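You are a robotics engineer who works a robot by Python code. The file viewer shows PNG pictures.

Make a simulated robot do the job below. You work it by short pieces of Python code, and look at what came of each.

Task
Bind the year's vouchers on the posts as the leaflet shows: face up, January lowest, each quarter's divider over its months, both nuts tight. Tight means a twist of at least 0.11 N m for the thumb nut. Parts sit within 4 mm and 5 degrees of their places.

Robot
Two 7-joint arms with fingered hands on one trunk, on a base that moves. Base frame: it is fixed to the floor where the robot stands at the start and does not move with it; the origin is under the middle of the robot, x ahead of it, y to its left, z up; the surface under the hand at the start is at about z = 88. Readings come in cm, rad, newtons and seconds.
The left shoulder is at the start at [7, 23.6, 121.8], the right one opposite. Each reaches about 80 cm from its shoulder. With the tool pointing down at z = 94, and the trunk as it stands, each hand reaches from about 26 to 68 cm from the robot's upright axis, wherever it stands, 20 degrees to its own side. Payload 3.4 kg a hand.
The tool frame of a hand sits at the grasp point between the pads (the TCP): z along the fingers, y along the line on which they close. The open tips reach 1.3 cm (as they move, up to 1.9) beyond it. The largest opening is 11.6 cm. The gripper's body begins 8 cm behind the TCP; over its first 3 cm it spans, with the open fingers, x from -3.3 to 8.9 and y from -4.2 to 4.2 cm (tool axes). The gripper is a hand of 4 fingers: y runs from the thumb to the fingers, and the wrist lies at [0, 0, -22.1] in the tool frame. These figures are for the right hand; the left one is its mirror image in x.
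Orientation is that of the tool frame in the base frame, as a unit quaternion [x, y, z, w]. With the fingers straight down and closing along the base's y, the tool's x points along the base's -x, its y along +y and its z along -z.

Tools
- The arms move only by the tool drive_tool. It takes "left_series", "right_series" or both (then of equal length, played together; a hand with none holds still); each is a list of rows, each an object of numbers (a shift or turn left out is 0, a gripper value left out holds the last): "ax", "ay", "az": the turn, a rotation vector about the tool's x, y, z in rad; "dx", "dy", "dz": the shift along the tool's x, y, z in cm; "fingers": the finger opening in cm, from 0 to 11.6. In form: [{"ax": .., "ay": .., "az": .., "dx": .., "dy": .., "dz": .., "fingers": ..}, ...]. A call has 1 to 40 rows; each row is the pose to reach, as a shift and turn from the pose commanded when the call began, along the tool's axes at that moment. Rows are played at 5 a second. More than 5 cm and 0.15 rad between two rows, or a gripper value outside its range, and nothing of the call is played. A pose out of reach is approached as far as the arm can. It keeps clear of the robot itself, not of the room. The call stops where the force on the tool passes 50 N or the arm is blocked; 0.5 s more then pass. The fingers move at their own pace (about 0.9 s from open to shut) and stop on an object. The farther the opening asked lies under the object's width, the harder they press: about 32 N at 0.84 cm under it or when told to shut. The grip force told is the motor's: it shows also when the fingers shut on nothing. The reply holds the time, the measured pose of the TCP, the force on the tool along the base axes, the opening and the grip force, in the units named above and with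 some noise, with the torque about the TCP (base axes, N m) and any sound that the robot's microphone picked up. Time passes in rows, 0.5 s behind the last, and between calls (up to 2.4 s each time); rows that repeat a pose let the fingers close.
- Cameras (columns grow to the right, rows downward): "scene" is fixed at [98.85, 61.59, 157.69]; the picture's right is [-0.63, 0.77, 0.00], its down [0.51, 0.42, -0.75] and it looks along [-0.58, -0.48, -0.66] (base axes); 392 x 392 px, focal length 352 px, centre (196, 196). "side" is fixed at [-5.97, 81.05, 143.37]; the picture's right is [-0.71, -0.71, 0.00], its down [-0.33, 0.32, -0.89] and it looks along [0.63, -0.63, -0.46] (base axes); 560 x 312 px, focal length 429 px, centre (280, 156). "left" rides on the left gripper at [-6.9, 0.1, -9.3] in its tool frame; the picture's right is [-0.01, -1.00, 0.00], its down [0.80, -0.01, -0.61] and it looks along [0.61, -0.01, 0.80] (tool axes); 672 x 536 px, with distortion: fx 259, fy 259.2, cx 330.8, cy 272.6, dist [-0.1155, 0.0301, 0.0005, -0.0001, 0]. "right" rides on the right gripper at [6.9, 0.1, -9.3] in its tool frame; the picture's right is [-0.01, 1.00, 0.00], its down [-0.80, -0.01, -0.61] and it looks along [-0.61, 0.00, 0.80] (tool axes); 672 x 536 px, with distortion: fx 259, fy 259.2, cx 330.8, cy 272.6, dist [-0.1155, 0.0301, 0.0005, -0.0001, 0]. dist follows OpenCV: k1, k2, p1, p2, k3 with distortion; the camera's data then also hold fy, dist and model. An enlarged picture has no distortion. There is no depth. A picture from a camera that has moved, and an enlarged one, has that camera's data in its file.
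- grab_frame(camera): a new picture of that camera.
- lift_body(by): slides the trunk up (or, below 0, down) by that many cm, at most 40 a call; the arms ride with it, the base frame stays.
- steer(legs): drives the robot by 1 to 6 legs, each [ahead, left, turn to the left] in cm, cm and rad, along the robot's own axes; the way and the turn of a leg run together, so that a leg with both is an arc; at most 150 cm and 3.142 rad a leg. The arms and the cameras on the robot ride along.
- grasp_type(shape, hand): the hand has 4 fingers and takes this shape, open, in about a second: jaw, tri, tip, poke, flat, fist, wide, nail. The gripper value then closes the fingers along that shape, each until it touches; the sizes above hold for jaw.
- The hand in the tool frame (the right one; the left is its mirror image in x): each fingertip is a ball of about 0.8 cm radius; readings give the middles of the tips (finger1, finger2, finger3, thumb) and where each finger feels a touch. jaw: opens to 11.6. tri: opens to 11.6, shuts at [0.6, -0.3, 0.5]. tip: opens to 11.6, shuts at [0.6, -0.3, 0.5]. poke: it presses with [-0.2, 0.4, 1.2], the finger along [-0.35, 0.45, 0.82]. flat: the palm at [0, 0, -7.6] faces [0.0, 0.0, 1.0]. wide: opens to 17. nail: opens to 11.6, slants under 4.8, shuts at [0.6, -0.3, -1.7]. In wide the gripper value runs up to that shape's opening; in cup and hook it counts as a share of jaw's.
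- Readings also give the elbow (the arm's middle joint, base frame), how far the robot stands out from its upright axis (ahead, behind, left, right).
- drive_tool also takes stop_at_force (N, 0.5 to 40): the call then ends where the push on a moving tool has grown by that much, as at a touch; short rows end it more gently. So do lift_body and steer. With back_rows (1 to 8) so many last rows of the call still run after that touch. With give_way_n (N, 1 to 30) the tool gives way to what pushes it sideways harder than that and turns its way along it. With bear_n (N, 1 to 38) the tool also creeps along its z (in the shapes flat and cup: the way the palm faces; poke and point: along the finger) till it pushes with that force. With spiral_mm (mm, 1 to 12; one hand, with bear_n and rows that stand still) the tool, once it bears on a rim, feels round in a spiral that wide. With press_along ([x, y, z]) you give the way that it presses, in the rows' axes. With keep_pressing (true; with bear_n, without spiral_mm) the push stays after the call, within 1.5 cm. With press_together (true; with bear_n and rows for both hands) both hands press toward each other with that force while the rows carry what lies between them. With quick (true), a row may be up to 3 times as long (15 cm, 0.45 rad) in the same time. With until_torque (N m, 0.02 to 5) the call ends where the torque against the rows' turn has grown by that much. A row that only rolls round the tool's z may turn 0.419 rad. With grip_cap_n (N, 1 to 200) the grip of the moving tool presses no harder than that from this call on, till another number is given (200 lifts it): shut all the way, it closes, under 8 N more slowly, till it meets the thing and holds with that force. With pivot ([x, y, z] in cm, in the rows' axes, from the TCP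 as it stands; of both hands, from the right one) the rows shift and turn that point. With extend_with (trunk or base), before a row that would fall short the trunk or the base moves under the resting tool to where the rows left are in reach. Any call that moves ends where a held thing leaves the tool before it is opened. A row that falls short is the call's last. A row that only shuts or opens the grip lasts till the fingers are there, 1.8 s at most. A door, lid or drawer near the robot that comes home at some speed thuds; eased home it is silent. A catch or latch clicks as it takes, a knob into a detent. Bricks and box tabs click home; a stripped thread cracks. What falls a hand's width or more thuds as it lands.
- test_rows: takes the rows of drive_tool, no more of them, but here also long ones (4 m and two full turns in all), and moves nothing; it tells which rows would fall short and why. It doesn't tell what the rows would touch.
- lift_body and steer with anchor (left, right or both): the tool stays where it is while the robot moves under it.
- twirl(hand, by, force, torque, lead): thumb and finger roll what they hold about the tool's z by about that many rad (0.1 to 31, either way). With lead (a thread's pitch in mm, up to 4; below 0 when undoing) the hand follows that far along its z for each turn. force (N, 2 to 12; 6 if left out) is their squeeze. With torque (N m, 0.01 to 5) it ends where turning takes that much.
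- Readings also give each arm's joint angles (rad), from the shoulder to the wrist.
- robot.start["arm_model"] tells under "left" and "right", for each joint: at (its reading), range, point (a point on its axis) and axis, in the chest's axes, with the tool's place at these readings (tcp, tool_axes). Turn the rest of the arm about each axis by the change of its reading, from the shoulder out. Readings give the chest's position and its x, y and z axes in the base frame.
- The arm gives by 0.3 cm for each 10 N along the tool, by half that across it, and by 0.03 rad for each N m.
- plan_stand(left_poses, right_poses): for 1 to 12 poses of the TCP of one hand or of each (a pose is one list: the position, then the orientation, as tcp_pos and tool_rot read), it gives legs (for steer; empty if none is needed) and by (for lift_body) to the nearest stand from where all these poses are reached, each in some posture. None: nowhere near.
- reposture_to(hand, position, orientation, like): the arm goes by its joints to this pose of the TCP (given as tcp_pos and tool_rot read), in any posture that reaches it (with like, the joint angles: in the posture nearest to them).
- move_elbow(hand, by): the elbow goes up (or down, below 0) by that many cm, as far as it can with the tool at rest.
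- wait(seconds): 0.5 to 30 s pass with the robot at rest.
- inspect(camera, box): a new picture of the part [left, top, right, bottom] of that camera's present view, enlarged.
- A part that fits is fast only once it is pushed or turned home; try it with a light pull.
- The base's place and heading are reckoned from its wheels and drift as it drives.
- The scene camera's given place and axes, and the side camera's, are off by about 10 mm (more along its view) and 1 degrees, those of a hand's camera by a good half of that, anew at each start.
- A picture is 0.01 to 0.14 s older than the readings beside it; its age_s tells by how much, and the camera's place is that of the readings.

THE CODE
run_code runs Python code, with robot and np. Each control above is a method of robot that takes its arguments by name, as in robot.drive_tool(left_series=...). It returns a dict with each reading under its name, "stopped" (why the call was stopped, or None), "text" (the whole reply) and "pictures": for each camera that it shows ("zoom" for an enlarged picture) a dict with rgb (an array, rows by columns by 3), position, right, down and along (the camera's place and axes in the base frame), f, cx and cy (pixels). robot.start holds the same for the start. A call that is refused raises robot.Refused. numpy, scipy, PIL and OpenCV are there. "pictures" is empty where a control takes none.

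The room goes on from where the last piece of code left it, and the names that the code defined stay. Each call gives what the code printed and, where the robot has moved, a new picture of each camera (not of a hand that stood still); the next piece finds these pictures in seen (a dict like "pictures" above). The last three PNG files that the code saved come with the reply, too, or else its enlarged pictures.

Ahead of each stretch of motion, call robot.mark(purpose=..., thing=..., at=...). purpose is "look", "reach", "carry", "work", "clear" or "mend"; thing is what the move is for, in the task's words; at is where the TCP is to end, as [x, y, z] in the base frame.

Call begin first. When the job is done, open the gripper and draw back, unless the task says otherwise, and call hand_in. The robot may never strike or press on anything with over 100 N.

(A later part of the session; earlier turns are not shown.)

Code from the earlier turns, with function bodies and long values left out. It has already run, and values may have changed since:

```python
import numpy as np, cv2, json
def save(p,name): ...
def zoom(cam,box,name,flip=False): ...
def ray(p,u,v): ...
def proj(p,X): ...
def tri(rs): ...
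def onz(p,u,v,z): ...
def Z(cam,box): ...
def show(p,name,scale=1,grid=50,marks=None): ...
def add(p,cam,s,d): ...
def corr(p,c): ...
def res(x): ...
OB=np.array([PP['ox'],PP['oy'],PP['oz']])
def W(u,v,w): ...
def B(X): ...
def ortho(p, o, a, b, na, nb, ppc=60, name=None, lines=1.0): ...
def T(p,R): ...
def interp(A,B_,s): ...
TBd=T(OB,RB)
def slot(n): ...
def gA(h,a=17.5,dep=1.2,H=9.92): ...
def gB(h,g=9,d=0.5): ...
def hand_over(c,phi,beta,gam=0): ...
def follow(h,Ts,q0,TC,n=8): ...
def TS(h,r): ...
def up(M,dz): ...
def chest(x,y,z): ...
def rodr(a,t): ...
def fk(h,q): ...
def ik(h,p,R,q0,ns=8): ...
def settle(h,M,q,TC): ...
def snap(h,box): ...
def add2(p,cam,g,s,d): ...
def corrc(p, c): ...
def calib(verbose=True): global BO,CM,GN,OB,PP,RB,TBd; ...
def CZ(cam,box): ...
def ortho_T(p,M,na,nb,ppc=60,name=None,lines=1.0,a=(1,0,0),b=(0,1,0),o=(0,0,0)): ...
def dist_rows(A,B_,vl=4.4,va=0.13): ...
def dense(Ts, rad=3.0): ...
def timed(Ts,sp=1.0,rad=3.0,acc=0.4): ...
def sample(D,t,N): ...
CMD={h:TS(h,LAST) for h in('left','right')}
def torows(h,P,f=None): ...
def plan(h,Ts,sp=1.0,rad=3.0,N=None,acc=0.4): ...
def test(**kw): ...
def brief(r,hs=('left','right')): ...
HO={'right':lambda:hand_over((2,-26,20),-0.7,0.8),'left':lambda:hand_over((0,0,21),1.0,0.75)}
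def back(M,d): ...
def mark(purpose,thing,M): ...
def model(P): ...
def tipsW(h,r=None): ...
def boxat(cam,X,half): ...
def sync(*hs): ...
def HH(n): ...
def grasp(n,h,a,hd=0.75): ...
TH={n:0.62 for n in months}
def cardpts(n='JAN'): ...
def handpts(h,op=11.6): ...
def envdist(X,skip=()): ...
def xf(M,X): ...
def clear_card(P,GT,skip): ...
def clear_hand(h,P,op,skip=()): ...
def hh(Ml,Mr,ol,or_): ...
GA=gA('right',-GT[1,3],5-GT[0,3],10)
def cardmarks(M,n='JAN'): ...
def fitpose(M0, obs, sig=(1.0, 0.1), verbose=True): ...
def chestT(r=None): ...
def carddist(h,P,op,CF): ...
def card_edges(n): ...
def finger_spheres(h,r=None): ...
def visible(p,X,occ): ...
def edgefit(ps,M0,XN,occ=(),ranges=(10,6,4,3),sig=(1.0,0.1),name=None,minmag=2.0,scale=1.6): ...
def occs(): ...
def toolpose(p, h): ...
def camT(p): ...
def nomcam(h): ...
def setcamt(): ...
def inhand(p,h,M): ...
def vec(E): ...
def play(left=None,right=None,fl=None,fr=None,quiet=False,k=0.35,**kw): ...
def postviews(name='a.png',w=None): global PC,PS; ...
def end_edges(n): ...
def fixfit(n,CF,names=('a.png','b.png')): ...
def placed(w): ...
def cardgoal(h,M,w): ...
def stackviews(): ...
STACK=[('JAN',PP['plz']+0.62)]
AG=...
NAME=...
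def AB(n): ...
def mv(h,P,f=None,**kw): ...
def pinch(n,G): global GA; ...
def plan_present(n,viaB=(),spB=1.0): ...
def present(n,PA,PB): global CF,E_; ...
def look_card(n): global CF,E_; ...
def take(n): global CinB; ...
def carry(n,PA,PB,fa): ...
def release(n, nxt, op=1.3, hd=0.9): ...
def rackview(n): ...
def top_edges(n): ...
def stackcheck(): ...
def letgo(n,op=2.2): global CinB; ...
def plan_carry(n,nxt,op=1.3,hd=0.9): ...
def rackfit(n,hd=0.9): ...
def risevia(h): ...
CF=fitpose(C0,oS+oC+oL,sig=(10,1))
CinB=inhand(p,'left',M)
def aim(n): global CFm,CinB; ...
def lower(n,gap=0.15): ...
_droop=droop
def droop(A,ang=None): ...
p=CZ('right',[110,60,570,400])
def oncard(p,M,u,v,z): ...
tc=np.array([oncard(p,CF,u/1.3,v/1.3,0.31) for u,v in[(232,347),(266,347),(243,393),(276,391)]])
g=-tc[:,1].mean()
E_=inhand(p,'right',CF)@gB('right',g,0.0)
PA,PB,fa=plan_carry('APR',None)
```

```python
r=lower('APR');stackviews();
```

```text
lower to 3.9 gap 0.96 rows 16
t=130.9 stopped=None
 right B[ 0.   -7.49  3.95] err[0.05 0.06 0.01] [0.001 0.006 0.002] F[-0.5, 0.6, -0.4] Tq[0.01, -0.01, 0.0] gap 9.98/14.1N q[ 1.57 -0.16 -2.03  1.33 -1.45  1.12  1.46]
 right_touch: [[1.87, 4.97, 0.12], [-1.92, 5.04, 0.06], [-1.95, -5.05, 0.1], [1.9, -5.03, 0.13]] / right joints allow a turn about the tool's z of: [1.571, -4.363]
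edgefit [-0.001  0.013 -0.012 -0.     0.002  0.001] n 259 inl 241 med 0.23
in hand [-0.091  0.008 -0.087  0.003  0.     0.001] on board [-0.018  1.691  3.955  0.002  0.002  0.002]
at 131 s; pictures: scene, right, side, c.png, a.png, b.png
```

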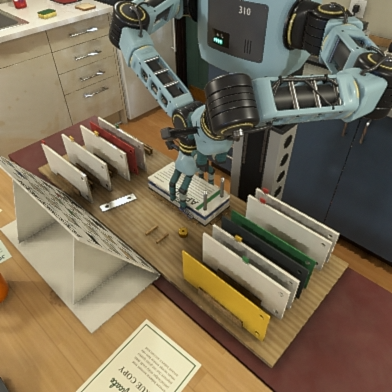

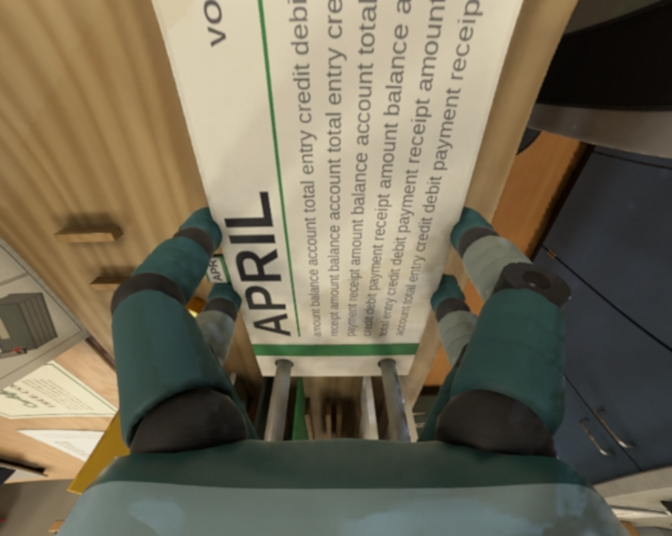

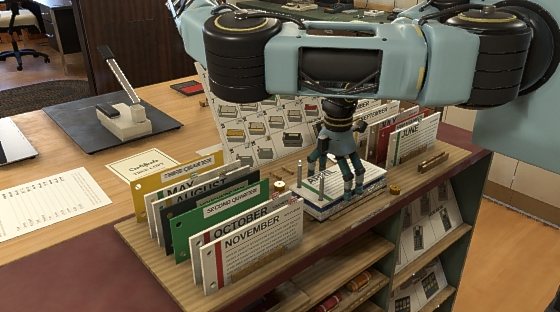

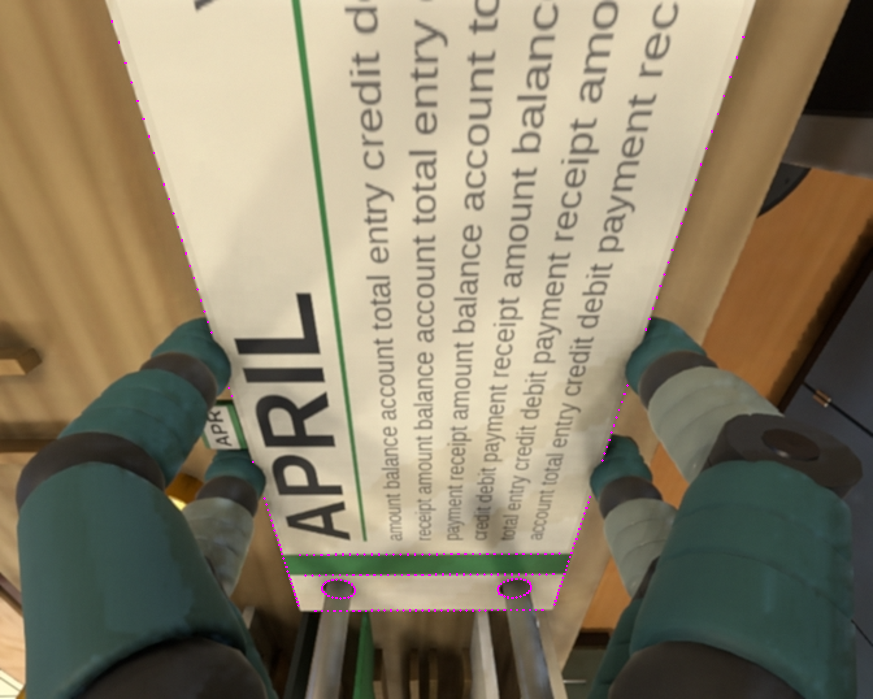

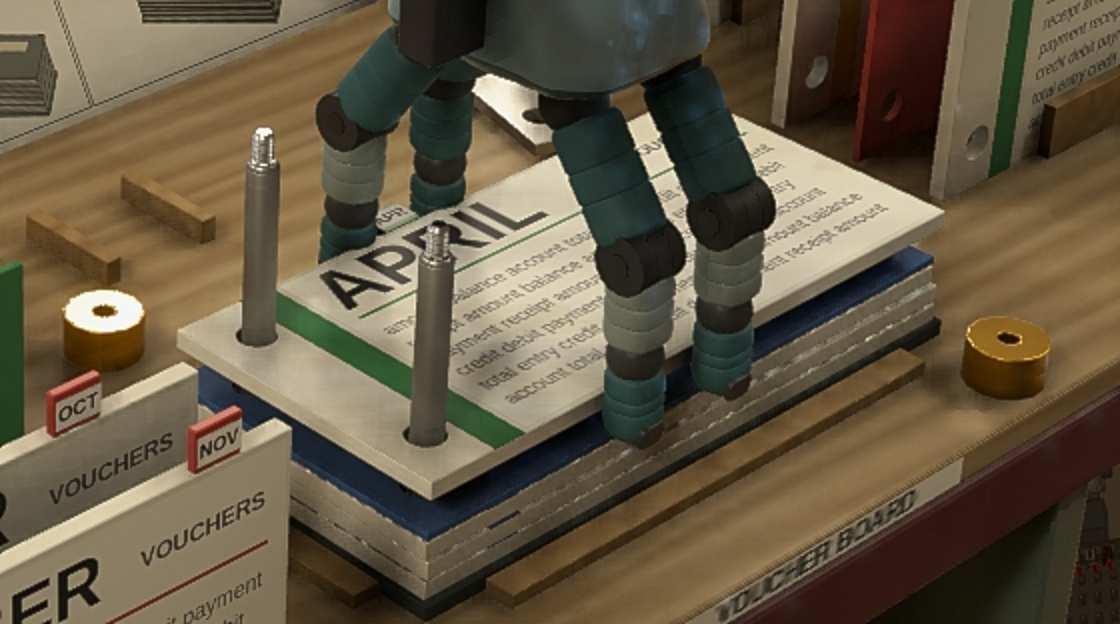

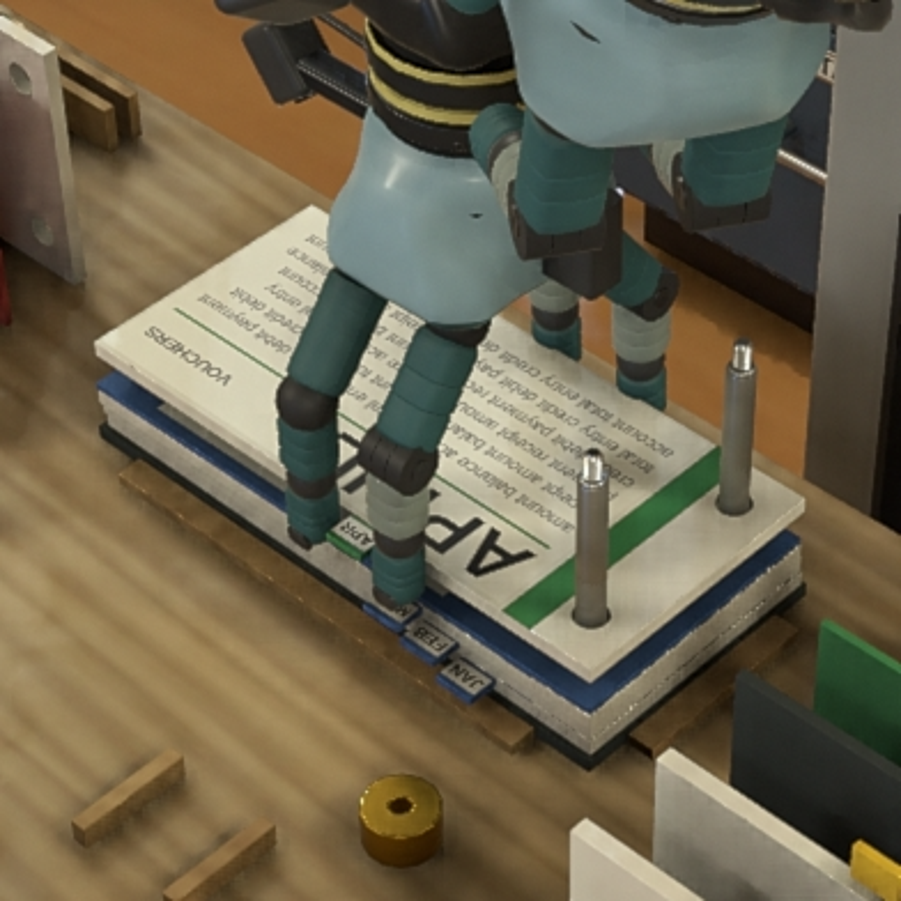

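```python
def release_same(n,nxt,op=1.3,hd=0.9):
    # next card comes from the same rack: A goes to it while B lets go and rises to wait
    A,Bh=AB(n)
    G=grasp(nxt,A,AG[nxt][0],hd)
    GB_=HO[A]()@gB(Bh,AG[nxt][1],0.1)
    a=CMD[Bh].copy();a[2,3]=max(OB[2]+13.0,a[2,3]+4)
    PB=[CMD[Bh]]*3+plan(Bh,[a,back(GB_,8)],[0.9,1],rad=3)
    PA=plan(A,[up(G,8),up(G,2.6)],[1,0.5],rad=3)
    N=max(len(PA),len(PB));PA+=[PA[-1]]*(N-len(PA));PB+=[PB[-1]]*(N-len(PB))
    hs=min((hh(Ma,Mb,2,11.6) if A=='left' else hh(Mb,Ma,11.6,2)) for Ma,Mb in zip(PA,PB))
    tt=test(**{A:PA,Bh:PB}).split('\n')[0]
    print(N,'B/env',clear_hand(Bh,PB,11.6).min().round(1),'A/env',clear_hand(A,PA,1.5).min().round(1),'hands',round(hs,1),tt)
    assert hs>2 and tt.startswith('every')
    mark('reach',NAME[nxt],G)
    r=play(**{A:PA,Bh:PB,'f'+A[0]:op,'f'+Bh[0]:11.6});assert not r['stopped']
    STACK.append((n,STACK[-1][1]+TH[n]))
TH.update(Q1=.27,Q2=.27,Q3=.27,Q4=.27)
release_same('APR','MAY');stackcheck();G=rackfit('MAY')
```

```text
17 B/env 3.7 A/env 0.5 hands 6.3 every row is in reach
t=134.8 stopped=None
 left B[13.11 15.36 11.96] err[-0.19 -0.08 -0.13] [-0.     0.003 -0.001] F[-0.7, -0.3, -0.8] Tq[-0.03, 0.0, -0.01] gap 1.20/0.1N q[ 1.46  0.98 -1.6   1.46  1.52 -1.45  0.48]
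 right B[-7.   -2.64 26.55] err[-0.1  -0.03  0.03] [-0.004 -0.    -0.003] F[0.7, 0.0, -0.4] Tq[0.0, 0.0, 0.01] gap 11.47/0.0N q[ 2.07  0.18 -1.8   2.25 -2.15  0.86  1.46]
 left joints allow a turn about the tool's z of: [3.491, -2.443] / right joints allow a turn about the tool's z of: [2.618, -5.76]
edgefit [-0.024  0.049 -0.025  0.001  0.001  0.002] n 376 inl 349 med 0.13
APR centre off [-0.01  0.05  3.22] expected top 3.25 rot [0.001 0.001 0.002]
edgefit [ 0.004  0.    -0.17   0.001 -0.     0.   ] n 152 inl 146 med 0.24
top edge in tool frame [0.05 0.05 2.23]
 by command [0.03 0.07 2.07]
at 135 s; pictures: scene, right, left, side, a.png, b.png, c.png
```

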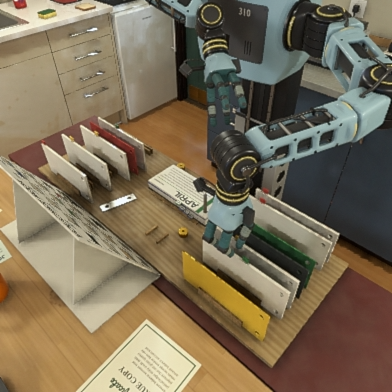

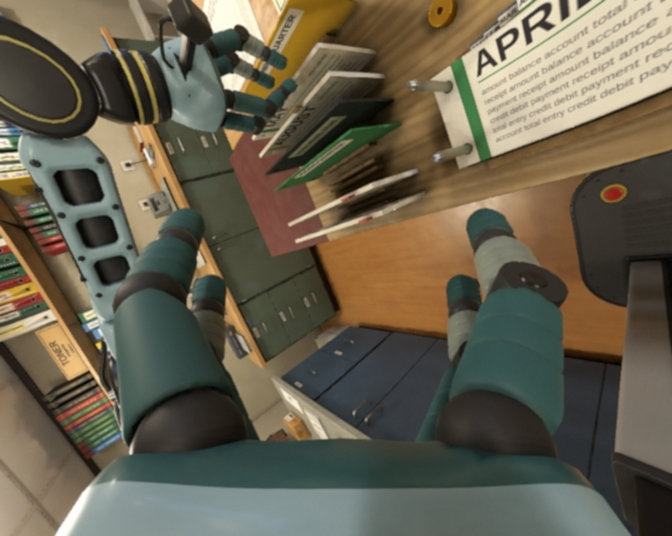

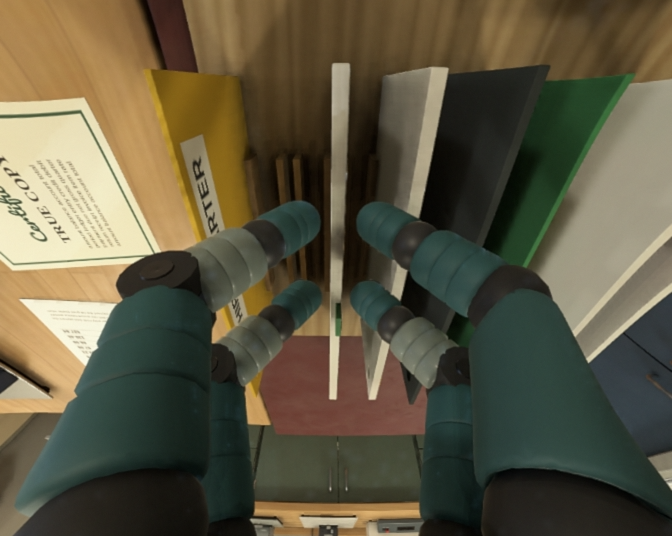

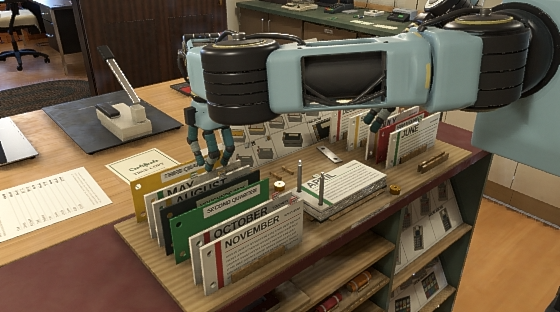

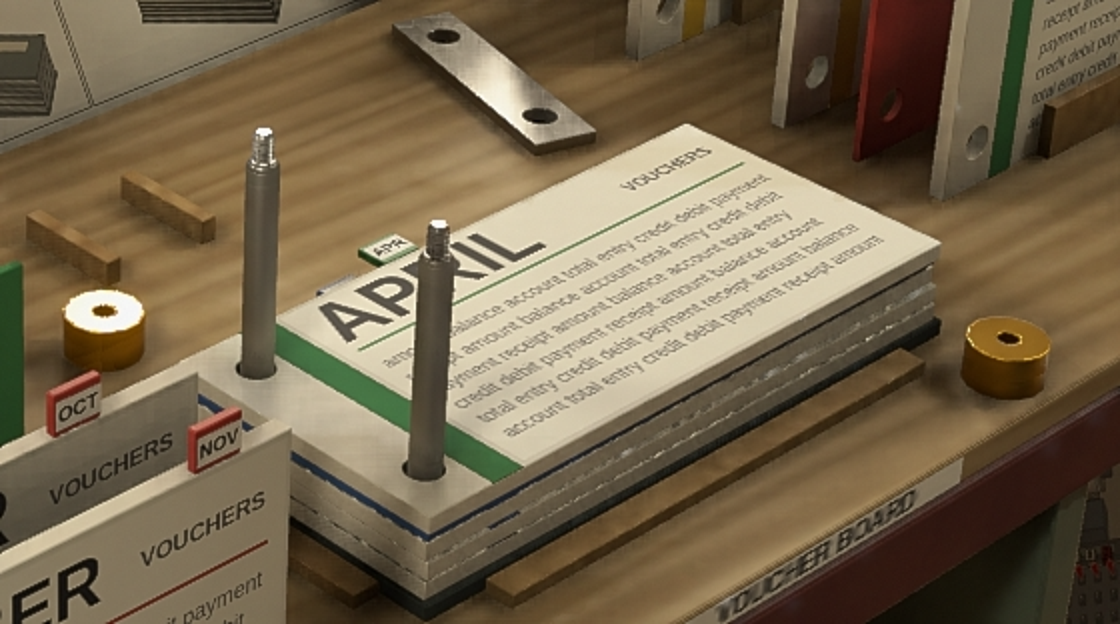

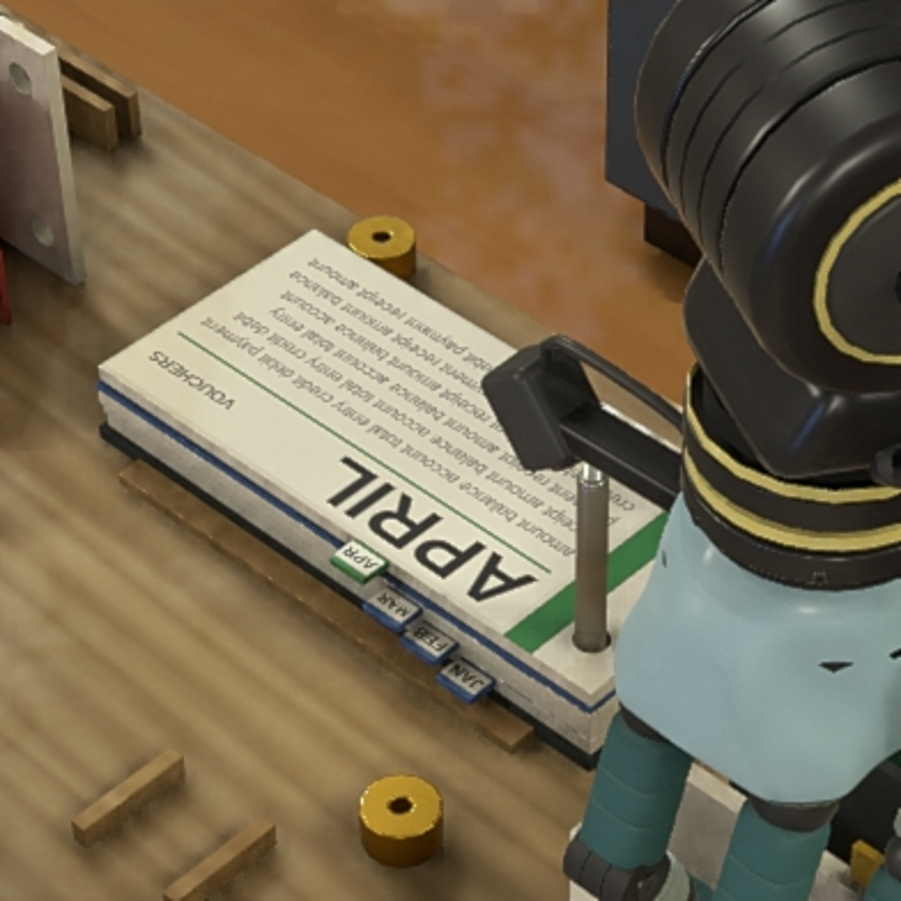

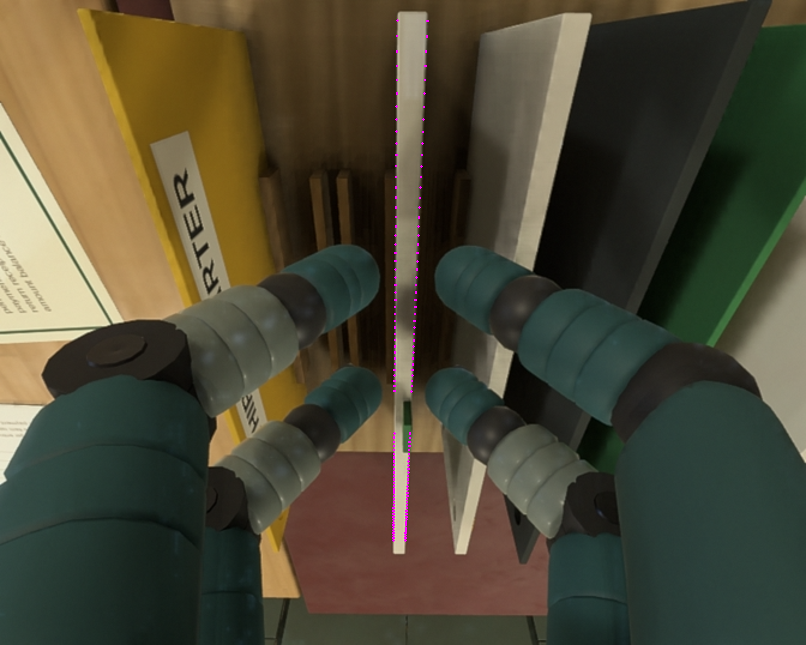

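```python
def plan_present(n,viaB=(),spB=1.0,lift=0.4):
    A,Bh=AB(n);Hh=HO[A]();a,g=AG[n]
    z3=max(grasp(n,A,a,0.9)[2,3]+3-CMD[A][2,3],0);wa=([up(CMD[A],z3)] if z3>0.5 else [])+[up(CMD[A],13.5-(3-z3) if z3<2.5 else 13.5),Hh@GA]
    PA=plan(A,wa,[lift,0.9,1][-len(wa):],rad=[0,1,2.5,0] if len(wa)==3 else [0,2.5,0])
    GB_=Hh@droop(A)@gB(Bh,g,0.1)
    near=dist_rows(CMD[Bh],back(GB_,7))<1.0
    wb=list(viaB)+([] if near else [back(GB_,7)])+[back(GB_,2.4)]
    PB=plan(Bh,wb,[spB]*(len(wb)-1)+[0.5],rad=3)
    d=max(len(PA)+2-len(PB),0);PB=[CMD[Bh]]*d+PB;PA=PA+[PA[-1]]*(len(PB)-len(PA))
    iG=np.linalg.inv(GA)
    m=[clear_card(PA,GA,[n]).min(),clear_hand(Bh,PB,11.6).min(),min(carddist(Bh,[Mb],11.6,Ma@iG)[0] for Ma,Mb in zip(PA,PB)),min((hh(Ma,Mb,.6,11.6) if A=='left' else hh(Mb,Ma,11.6,.6)) for Ma,Mb in zip(PA,PB))]
    tt=test(**{A:PA,Bh:PB}).split('\n')[0]
    print(len(PA),'card/env, B/env, B/card, hands',np.round(m,1),tt)
    assert m[0]>1.3 and m[1]>2 and m[2]>1 and m[3]>0.8 and tt.startswith('every')
    return PA,PB
pinch('MAY',G);PA,PB=plan_present('MAY');present('MAY',PA,PB)
```

```text
t=137.8 stopped=None
 left B[13.26 15.33  9.29] err[-0.02 -0.05 -0.14] [-0.     0.001 -0.003] F[1.2, 0.8, -0.5] Tq[0.03, -0.03, -0.01] gap 0.23/25.2N q[ 1.41  0.97 -1.61  1.43  1.5  -1.4   0.47]
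 left_touch: [[-1.87, 0.4, 0.43], [1.95, 0.44, 0.36], [1.89, -0.27, 0.38], [-1.89, -0.21, 0.43]] / left joints allow a turn about the tool's z of: [3.316, -2.443]
grip in card [  4.395 -15.078   0.033]
18 card/env, B/env, B/card, hands [1.9 6.7 1.5 2.9] every row is in reach
t=141.9 stopped=None
 left B[ 5.1   0.29 24.34] err[-0.03  0.02  0.12] [-0.002  0.003 -0.001] F[-0.1, -0.6, -0.9] Tq[0.0, -0.07, 0.01] gap 0.23/25.0N q[ 1.46  0.95 -1.4   1.5   2.25 -1.64  1.6 ]
 right B[-4.73  0.54 22.62] err[-0.02 -0.27 -0.18] [ 0.002 -0.002 -0.003] F[0.5, 0.2, 0.6] Tq[0.02, 0.02, 0.01] gap 11.47/0.0N q[ 1.97  0.04 -1.88  2.06 -2.24  0.81  1.45]
 left_touch: [[-1.93, 0.43, 0.44], [1.93, 0.42, 0.45], [1.89, -0.2, 0.37], [-1.96, -0.2, 0.43]] / left joints allow a turn about the tool's z of: [4.712, -1.571] / right joints allow a turn about the tool's z of: [2.618, -1.92]
edgefit [-0.171  0.116  0.31   0.01  -0.004  0.008] n 256 inl 233 med 0.26
move in [-0.18  -0.021  2.135  0.002 -0.011 -0.008]
at 142 s; pictures: scene, right, left, side, a.png
```

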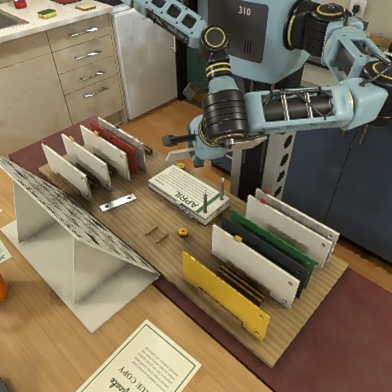

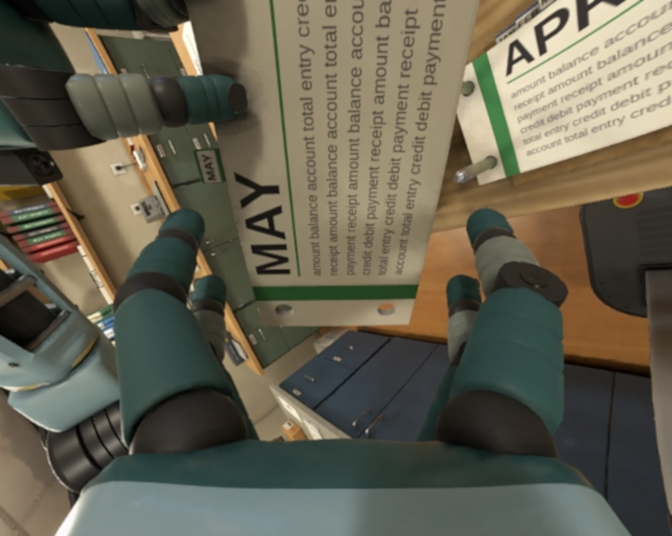

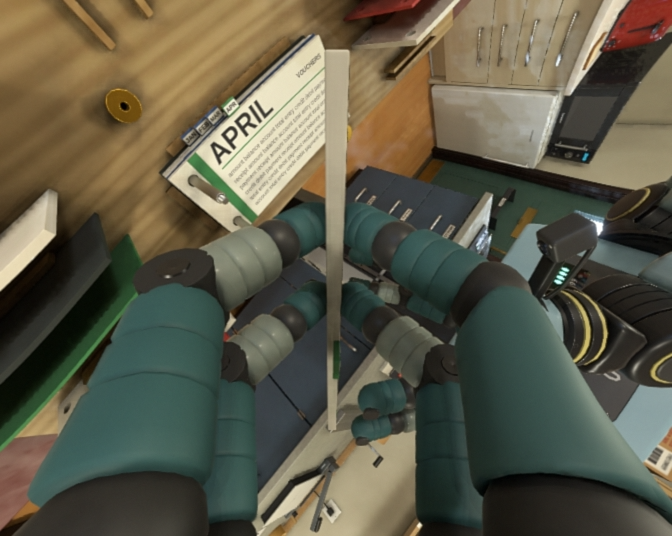

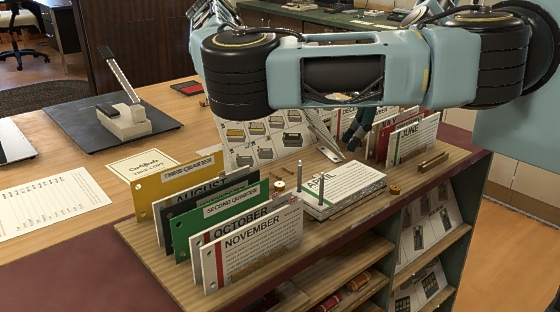

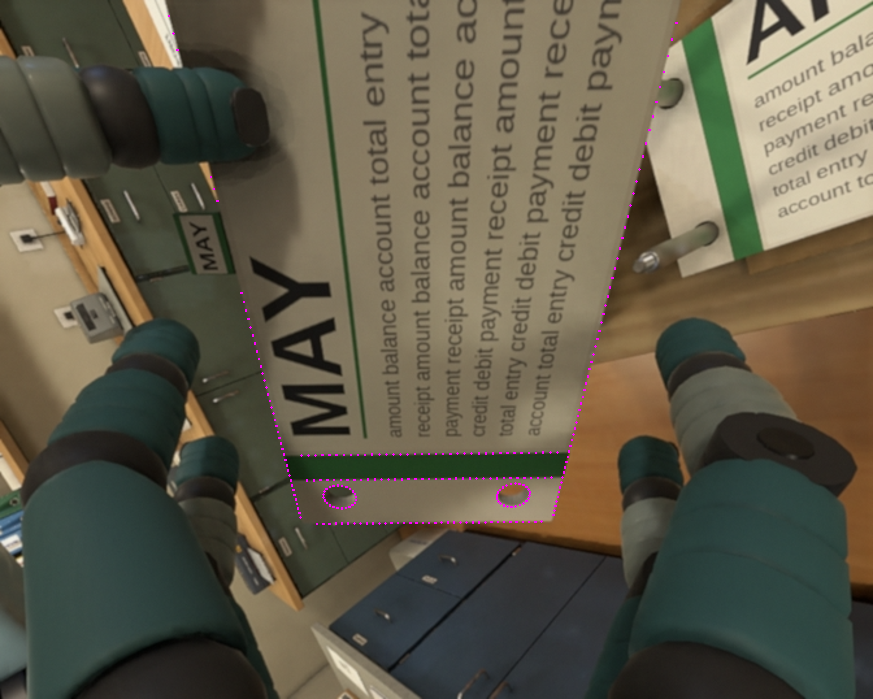

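```python
_pc=plan_carry
def plan_carry(n,nxt,op=1.3,hd=0.9):
    A,Bh=AB(n);PA,PB,fa=_pc(n,nxt,op,hd);GT=np.linalg.inv(CinB)
    assert clear_card(PB,GT,[]).min()>1.3 and clear_hand(Bh,PB,10).min()>1.3 and test(**{A:PA,Bh:PB}).startswith('every')
    assert min(carddist(A,[Ma],2.2,Mb@CinB)[0] for Ma,Mb in zip(PA,PB))>0.3
    return PA,PB,fa
def handover(n,nxt=None,**kw):
    A,Bh=AB(n)
    assert np.abs(vec(E_)[:2]).max()<0.9 and 1.5<E_[2,3]<3.2 and np.abs(vec(E_)[3:]).max()<0.09
    take(n);letgo(n)
    v=vec(CinB@gB(Bh,AG[n][1],0));assert abs(v[2])<0.45 and np.abs(v[3:]).max()<0.04
    PA,PB,fa=plan_carry(n,nxt,**kw);carry(n,PA,PB,fa)
handover('MAY')
```

```text
t=144.2 stopped=None
 right B[-4.05  2.24 21.3 ] err[-0.03  0.12  0.03] [ 0.     0.    -0.005] F[-0.3, -0.3, -0.5] Tq[0.02, -0.03, 0.02] gap 10.02/14.6N q[ 1.93 -0.01 -1.9   1.99 -2.26  0.79  1.44]
 left_touch: [[-1.96, 0.44, 0.34], [1.98, 0.45, 0.36], [1.95, -0.18, 0.45], [-1.88, -0.17, 0.46]] / right_touch: [[1.86, 5.0, 0.32], [-1.89, 5.0, 0.19], [-1.94, -5.05, 0.41], [1.79, -4.97, 0.32]] / right joints allow a turn about the tool's z of: [2.618, -1.571]
[[1.86, 5.0, 0.32], [-1.89, 5.0, 0.19], [-1.94, -5.05, 0.41], [1.79, -4.97, 0.32]]
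edgefit [-0.066 -0.115 -0.004  0.003  0.001  0.001] n 233 inl 211 med 0.25
in hand [ 0.115  0.058  0.125 -0.001 -0.003 -0.001]
None 2.38 [[1.88, 5.08, 0.26], [-1.98, 5.04, 0.2], [-1.93, -4.92, 0.27], [1.87, -4.88, 0.29]] [-0.9, -0.1, -0.2]
edgefit [-0.014  0.018  0.034  0.007  0.004  0.   ] n 232 inl 200 med 0.12
in hand after letting go [ 0.097  0.072  0.134 -0.005 -0.01  -0.001]
17 card/env 1.8 B/env 2.6 A/env 11.5 A/card [ 0.7  1.7  3.6  4.7  5.4  6.3  7.   7.4  7.6  7.8  7.9  8.3  9.2 10.3 11.4 13.4 14.4] hands 3.1
every row is in reach
t=149.5 stopped=None
 left B[ 7.33  3.75 28.86] err[-0.02  0.04  0.19] [ 0.001 -0.001 -0.003] F[0.2, -0.6, -0.4] Tq[0.02, 0.0, -0.01] gap 2.38/0.1N q[ 1.53  0.91 -1.36  1.32  2.26 -1.81  1.56]
 right B[-0.01 -4.85 12.23] err[-0.08  0.05 -0.04] [ 0.004 -0.001  0.006] F[-0.5, -0.9, 0.7] Tq[0.09, -0.02, 0.01] gap 10.11/14.0N q[ 1.7  -0.2  -1.89  1.31 -1.36  1.27  1.46]
 right_touch: [[1.87, 4.97, 0.27], [-1.9, 4.94, 0.17], [-1.98, -5.02, 0.29], [1.81, -4.97, 0.25]] / left joints allow a turn about the tool's z of: [4.538, -1.571] / right joints allow a turn about the tool's z of: [1.571, -4.363]
edgefit [ 0.048 -0.047 -0.012  0.001 -0.008 -0.003] n 246 inl 225 med 0.25
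in hand [ 0.144  0.044  0.154  0.003 -0.011  0.002]
by hand camera [-0.001  1.354 12.133  0.005 -0.008  0.   ] by command [ 0.006  1.471 12.119  0.003 -0.008 -0.001]
edgefit [ 0.101 -0.092 -0.016  0.003 -0.001  0.004] n 390 inl 302 med 0.44
holes in board frame [[-3.191, -0.19, 12.07], [3.409, -0.167, 12.13]] rot [ 0.007 -0.009  0.004]
at 150 s; pictures: scene, right, left, side, a.png, b.png
```

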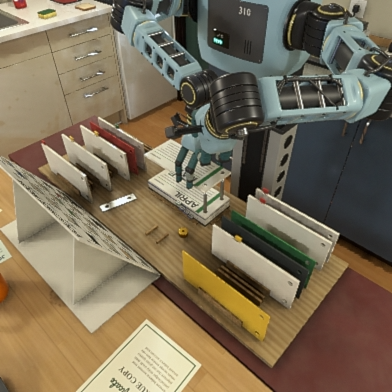

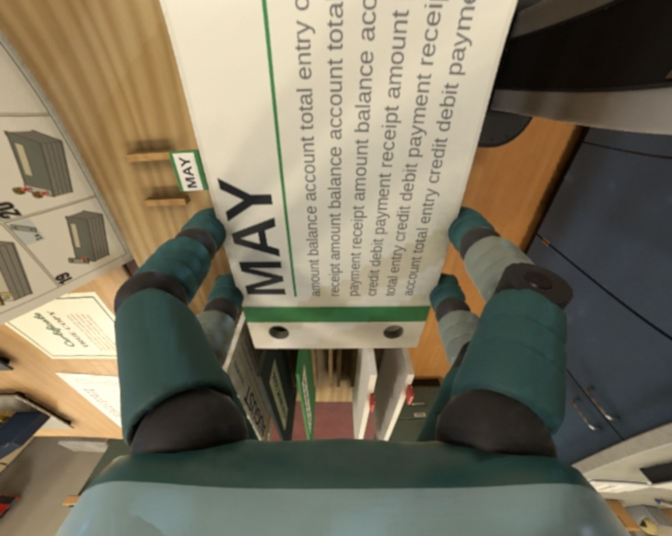

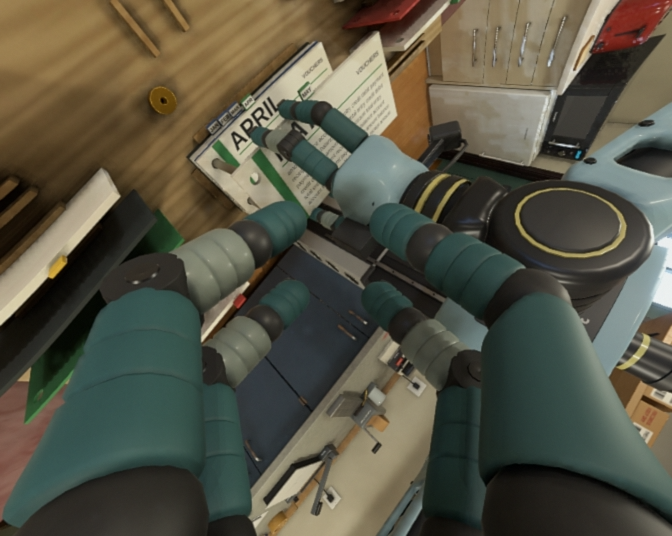

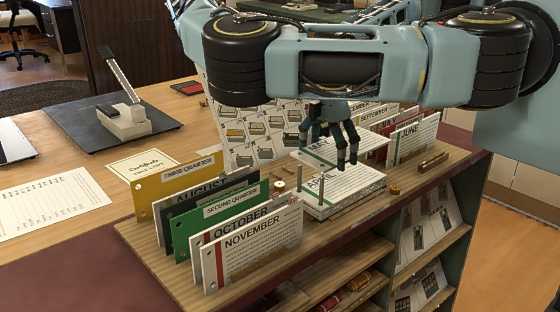

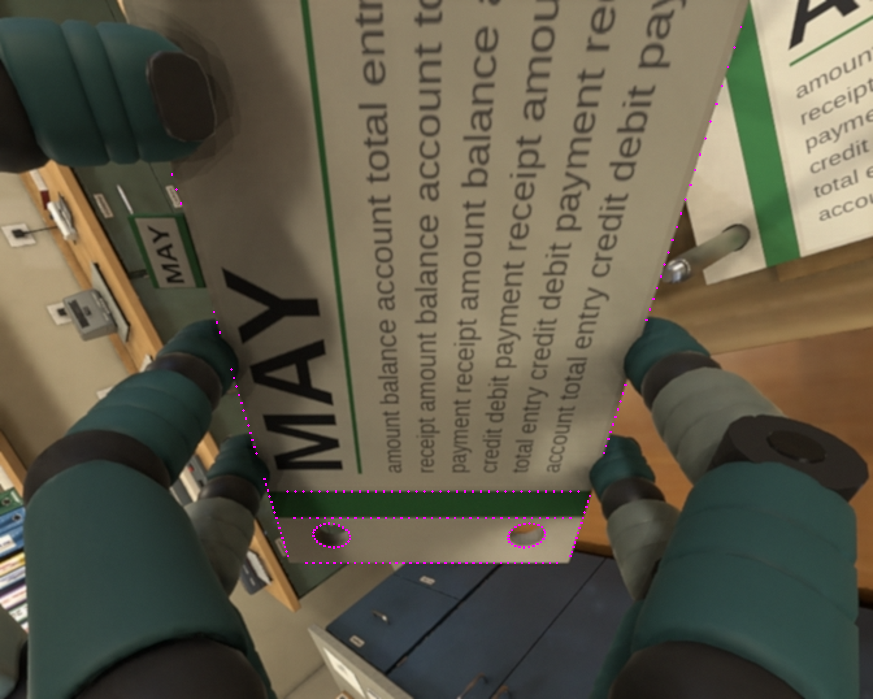

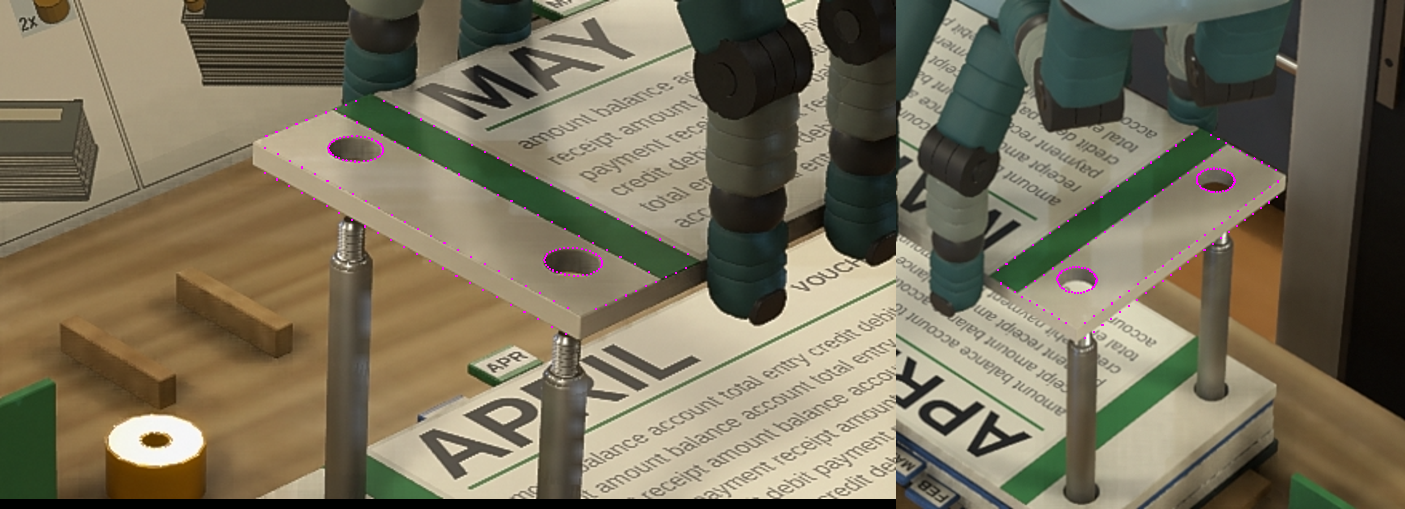

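```python
def setdown(n,nxt,**kw):
    A,Bh=AB(n);global G
    r=lower(n);assert not r['stopped']
    p=CZ(Bh,[110,60,570,400]);M=edgefit([p],toolpose(p,Bh)@CinB,card_edges(n),occs());v=vec(np.linalg.inv(TBd)@M)
    assert np.abs(v[3:]).max()<0.04
    if nxt and AB(nxt)[0]==A and A=='left': release_same(n,nxt,**kw)
    else: release(n,nxt,**kw)
    stackcheck()
    if nxt: G=rackfit(nxt,kw.get('hd',0.9))
setdown('MAY','JUN',hd=1.0)
```

```text
lower to 4.57 gap 1.01 rows 15
t=153.0 stopped=None
 right B[-0.08 -4.64  4.74] err[ 0.    0.06 -0.01] [-0.002 -0.004 -0.005] F[0.4, -0.2, -0.5] Tq[0.03, 0.0, -0.01] gap 10.11/13.9N q[ 1.55 -0.27 -2.    1.2  -1.42  1.18  1.44]
 right_touch: [[1.82, 5.02, 0.28], [-1.91, 5.04, 0.16], [-1.9, -5.0, 0.31], [1.78, -4.95, 0.2]] / right joints allow a turn about the tool's z of: [1.571, -4.363]
edgefit [-0.005 -0.     0.01   0.002  0.002  0.002] n 234 inl 213 med 0.24
in hand [ 0.145  0.038  0.158  0.001 -0.013  0.   ] on board [-0.233  1.686  4.488  0.001  0.001 -0.006]
edgefit [-0.004 -0.001  0.01   0.002  0.002  0.002] n 232 inl 213 med 0.24
14 every row is in reach [1.3 2.3 2.5 5.4 9.2 9.3 5.4 2.8 2.8 2.8 2.8 2.6 1.  0.4]
t=158.2 stopped=None
 right B[  0.26 -42.3   12.08] err[ 0.15 -0.08  0.09] [-0.003  0.003  0.003] F[-0.5, 0.1, -0.1] Tq[0.01, 0.02, -0.01] gap 1.35/0.1N q[ 1.92  1.08 -2.16  2.12 -1.58  1.25  0.99]
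 right joints allow a turn about the tool's z of: [1.92, -3.84]
edgefit [ 0.042  0.074 -0.051  0.     0.001 -0.002] n 438 inl 425 med 0.02
MAY centre off [0.01 0.07 3.82] expected top 3.87 rot [ 0.     0.001 -0.002]
edgefit [ 0.029 -0.     0.018  0.001  0.    -0.   ] n 151 inl 135 med 0.01
top edge in tool frame [-0.07  0.14  2.09]
 by command [-0.03  0.05  2.05]
at 158 s; pictures: scene, right, side, a.png, b.png, c.png
```

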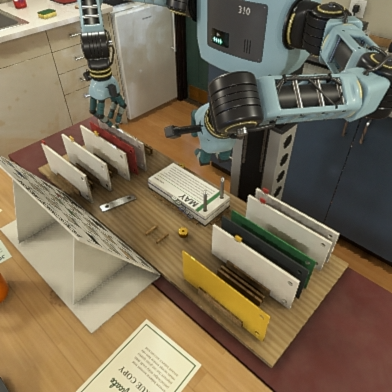

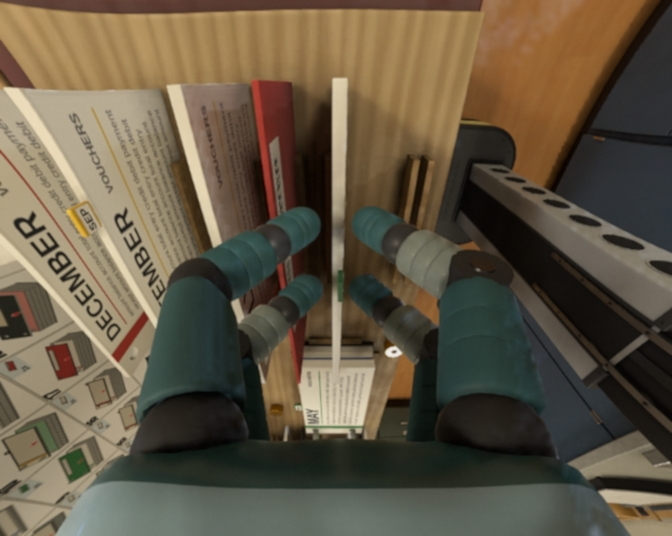

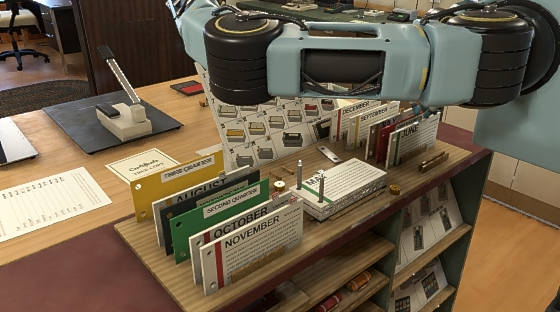

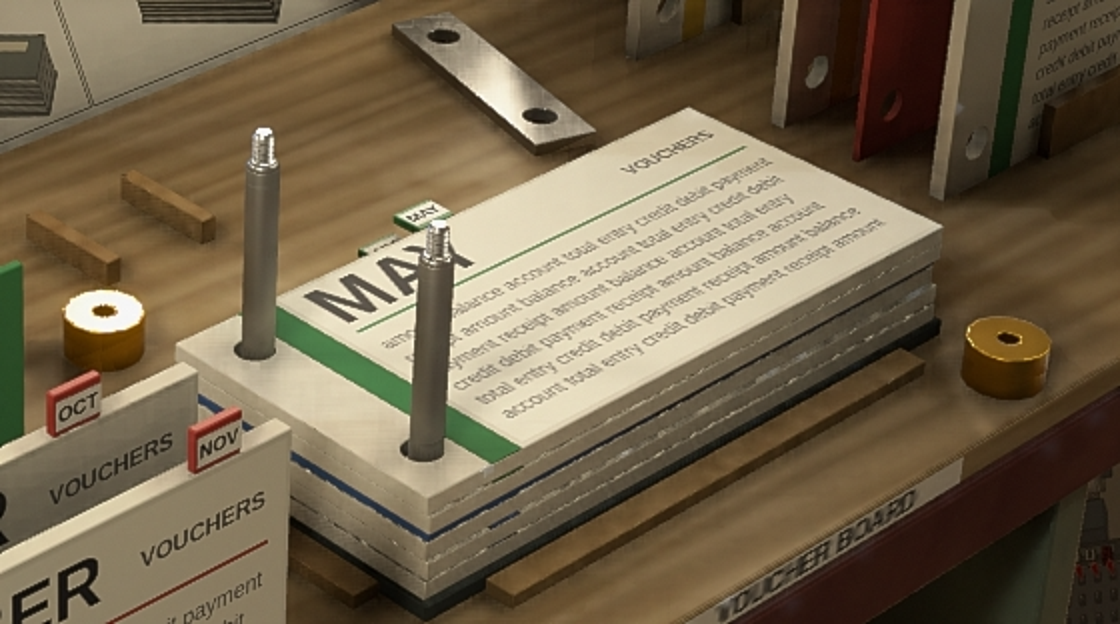

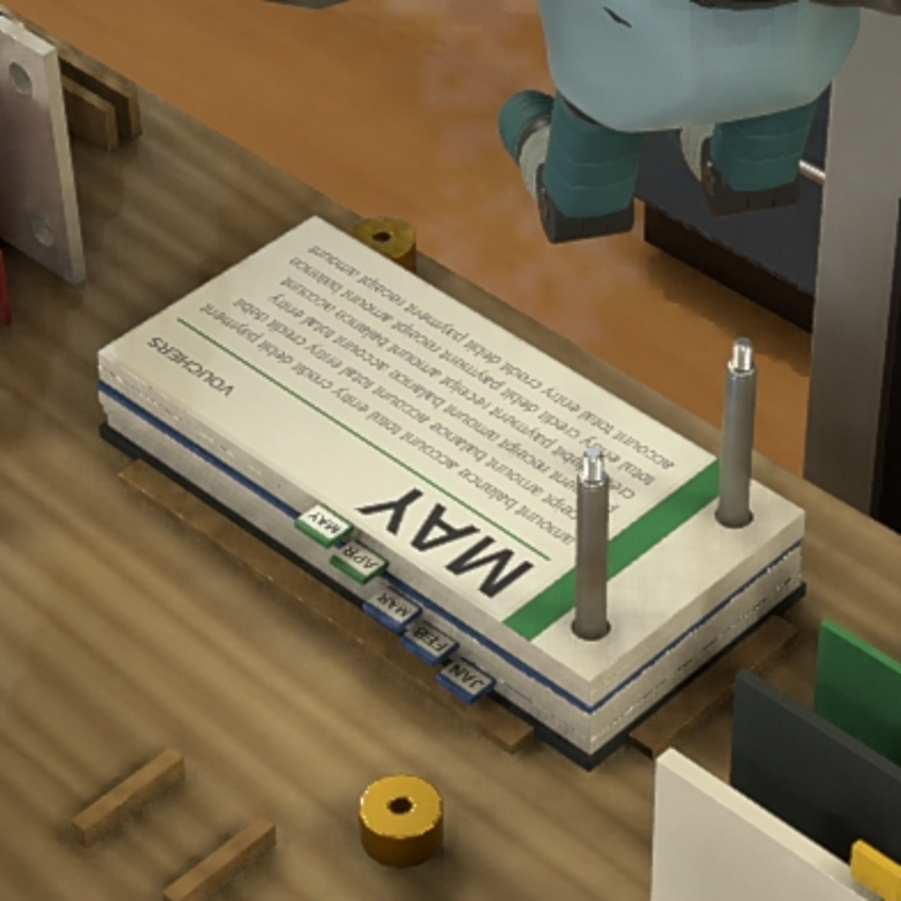

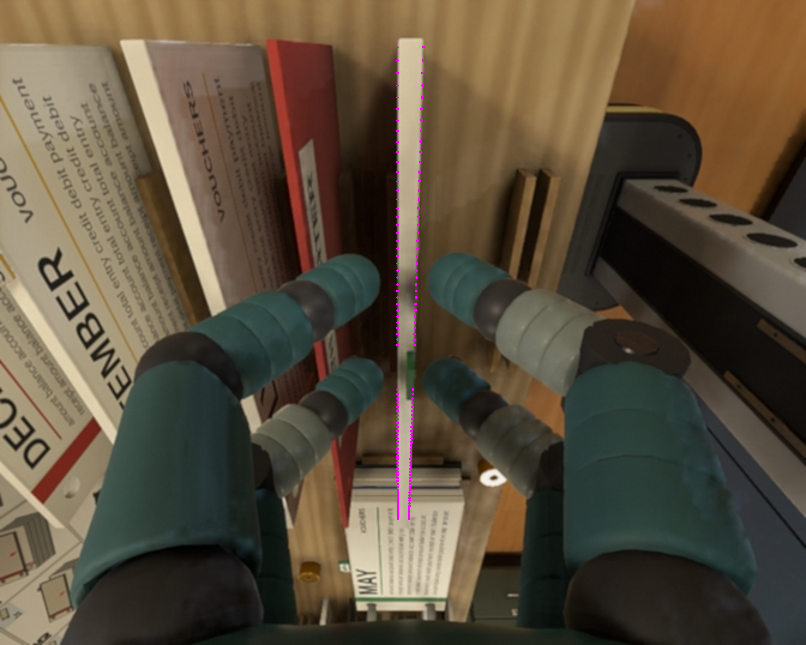

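```python
STACK[-1]=('MAY',3.83)
pinch('JUN',G);PA,PB=plan_present('JUN');present('JUN',PA,PB)
```

```text
t=161.1 stopped=None
 right B[  0.14 -42.22   9.43] err[0.08 0.03 0.02] [-0.001  0.001  0.001] F[-0.4, 0.3, 0.8] Tq[-0.01, 0.02, 0.01] gap 0.50/25.2N q[ 1.84  1.07 -2.16  2.11 -1.64  1.21  1.01]
 right_touch: [[1.94, 0.33, 0.38], [-1.91, 0.26, 0.38], [-1.91, -0.33, 0.36], [1.91, -0.25, 0.27]] / right joints allow a turn about the tool's z of: [1.92, -4.014]
grip in card [  4.432 -14.714   0.013]
21 card/env, B/env, B/card, hands [3.  7.  1.3 1.2] every row is in reach
t=166.6 stopped=None
 left B[  4.38 -22.95  21.59] err[ 0.26  0.15 -0.07] [ 0.003 -0.004  0.001] F[-1.0, 0.0, -0.4] Tq[0.02, 0.01, 0.01] gap 11.58/0.1N q[ 1.52  0.57 -1.64  2.23  0.75 -1.12  1.17]
 right B[  3.41 -31.47  23.15] err[-0.07 -0.01  0.06] [ 0.002 -0.003  0.001] F[0.0, 0.5, -1.4] Tq[-0.04, 0.05, 0.01] gap 0.52/24.6N q[ 1.76  0.71 -1.9   1.4  -0.62  1.6   1.29]
 right_touch: [[1.91, 0.26, 0.4], [-1.91, 0.29, 0.39], [-1.93, -0.3, 0.4], [1.87, -0.3, 0.28]] / left joints allow a turn about the tool's z of: [6.109, -2.967] / right joints allow a turn about the tool's z of: [1.92, -4.538]
edgefit [-0.354 -0.259  0.211 -0.007 -0.026  0.016] n 260 inl 227 med 0.25
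move in [-0.373 -0.234  2.057 -0.027 -0.008 -0.016]
at 167 s; pictures: scene, right, left, side, a.png
```

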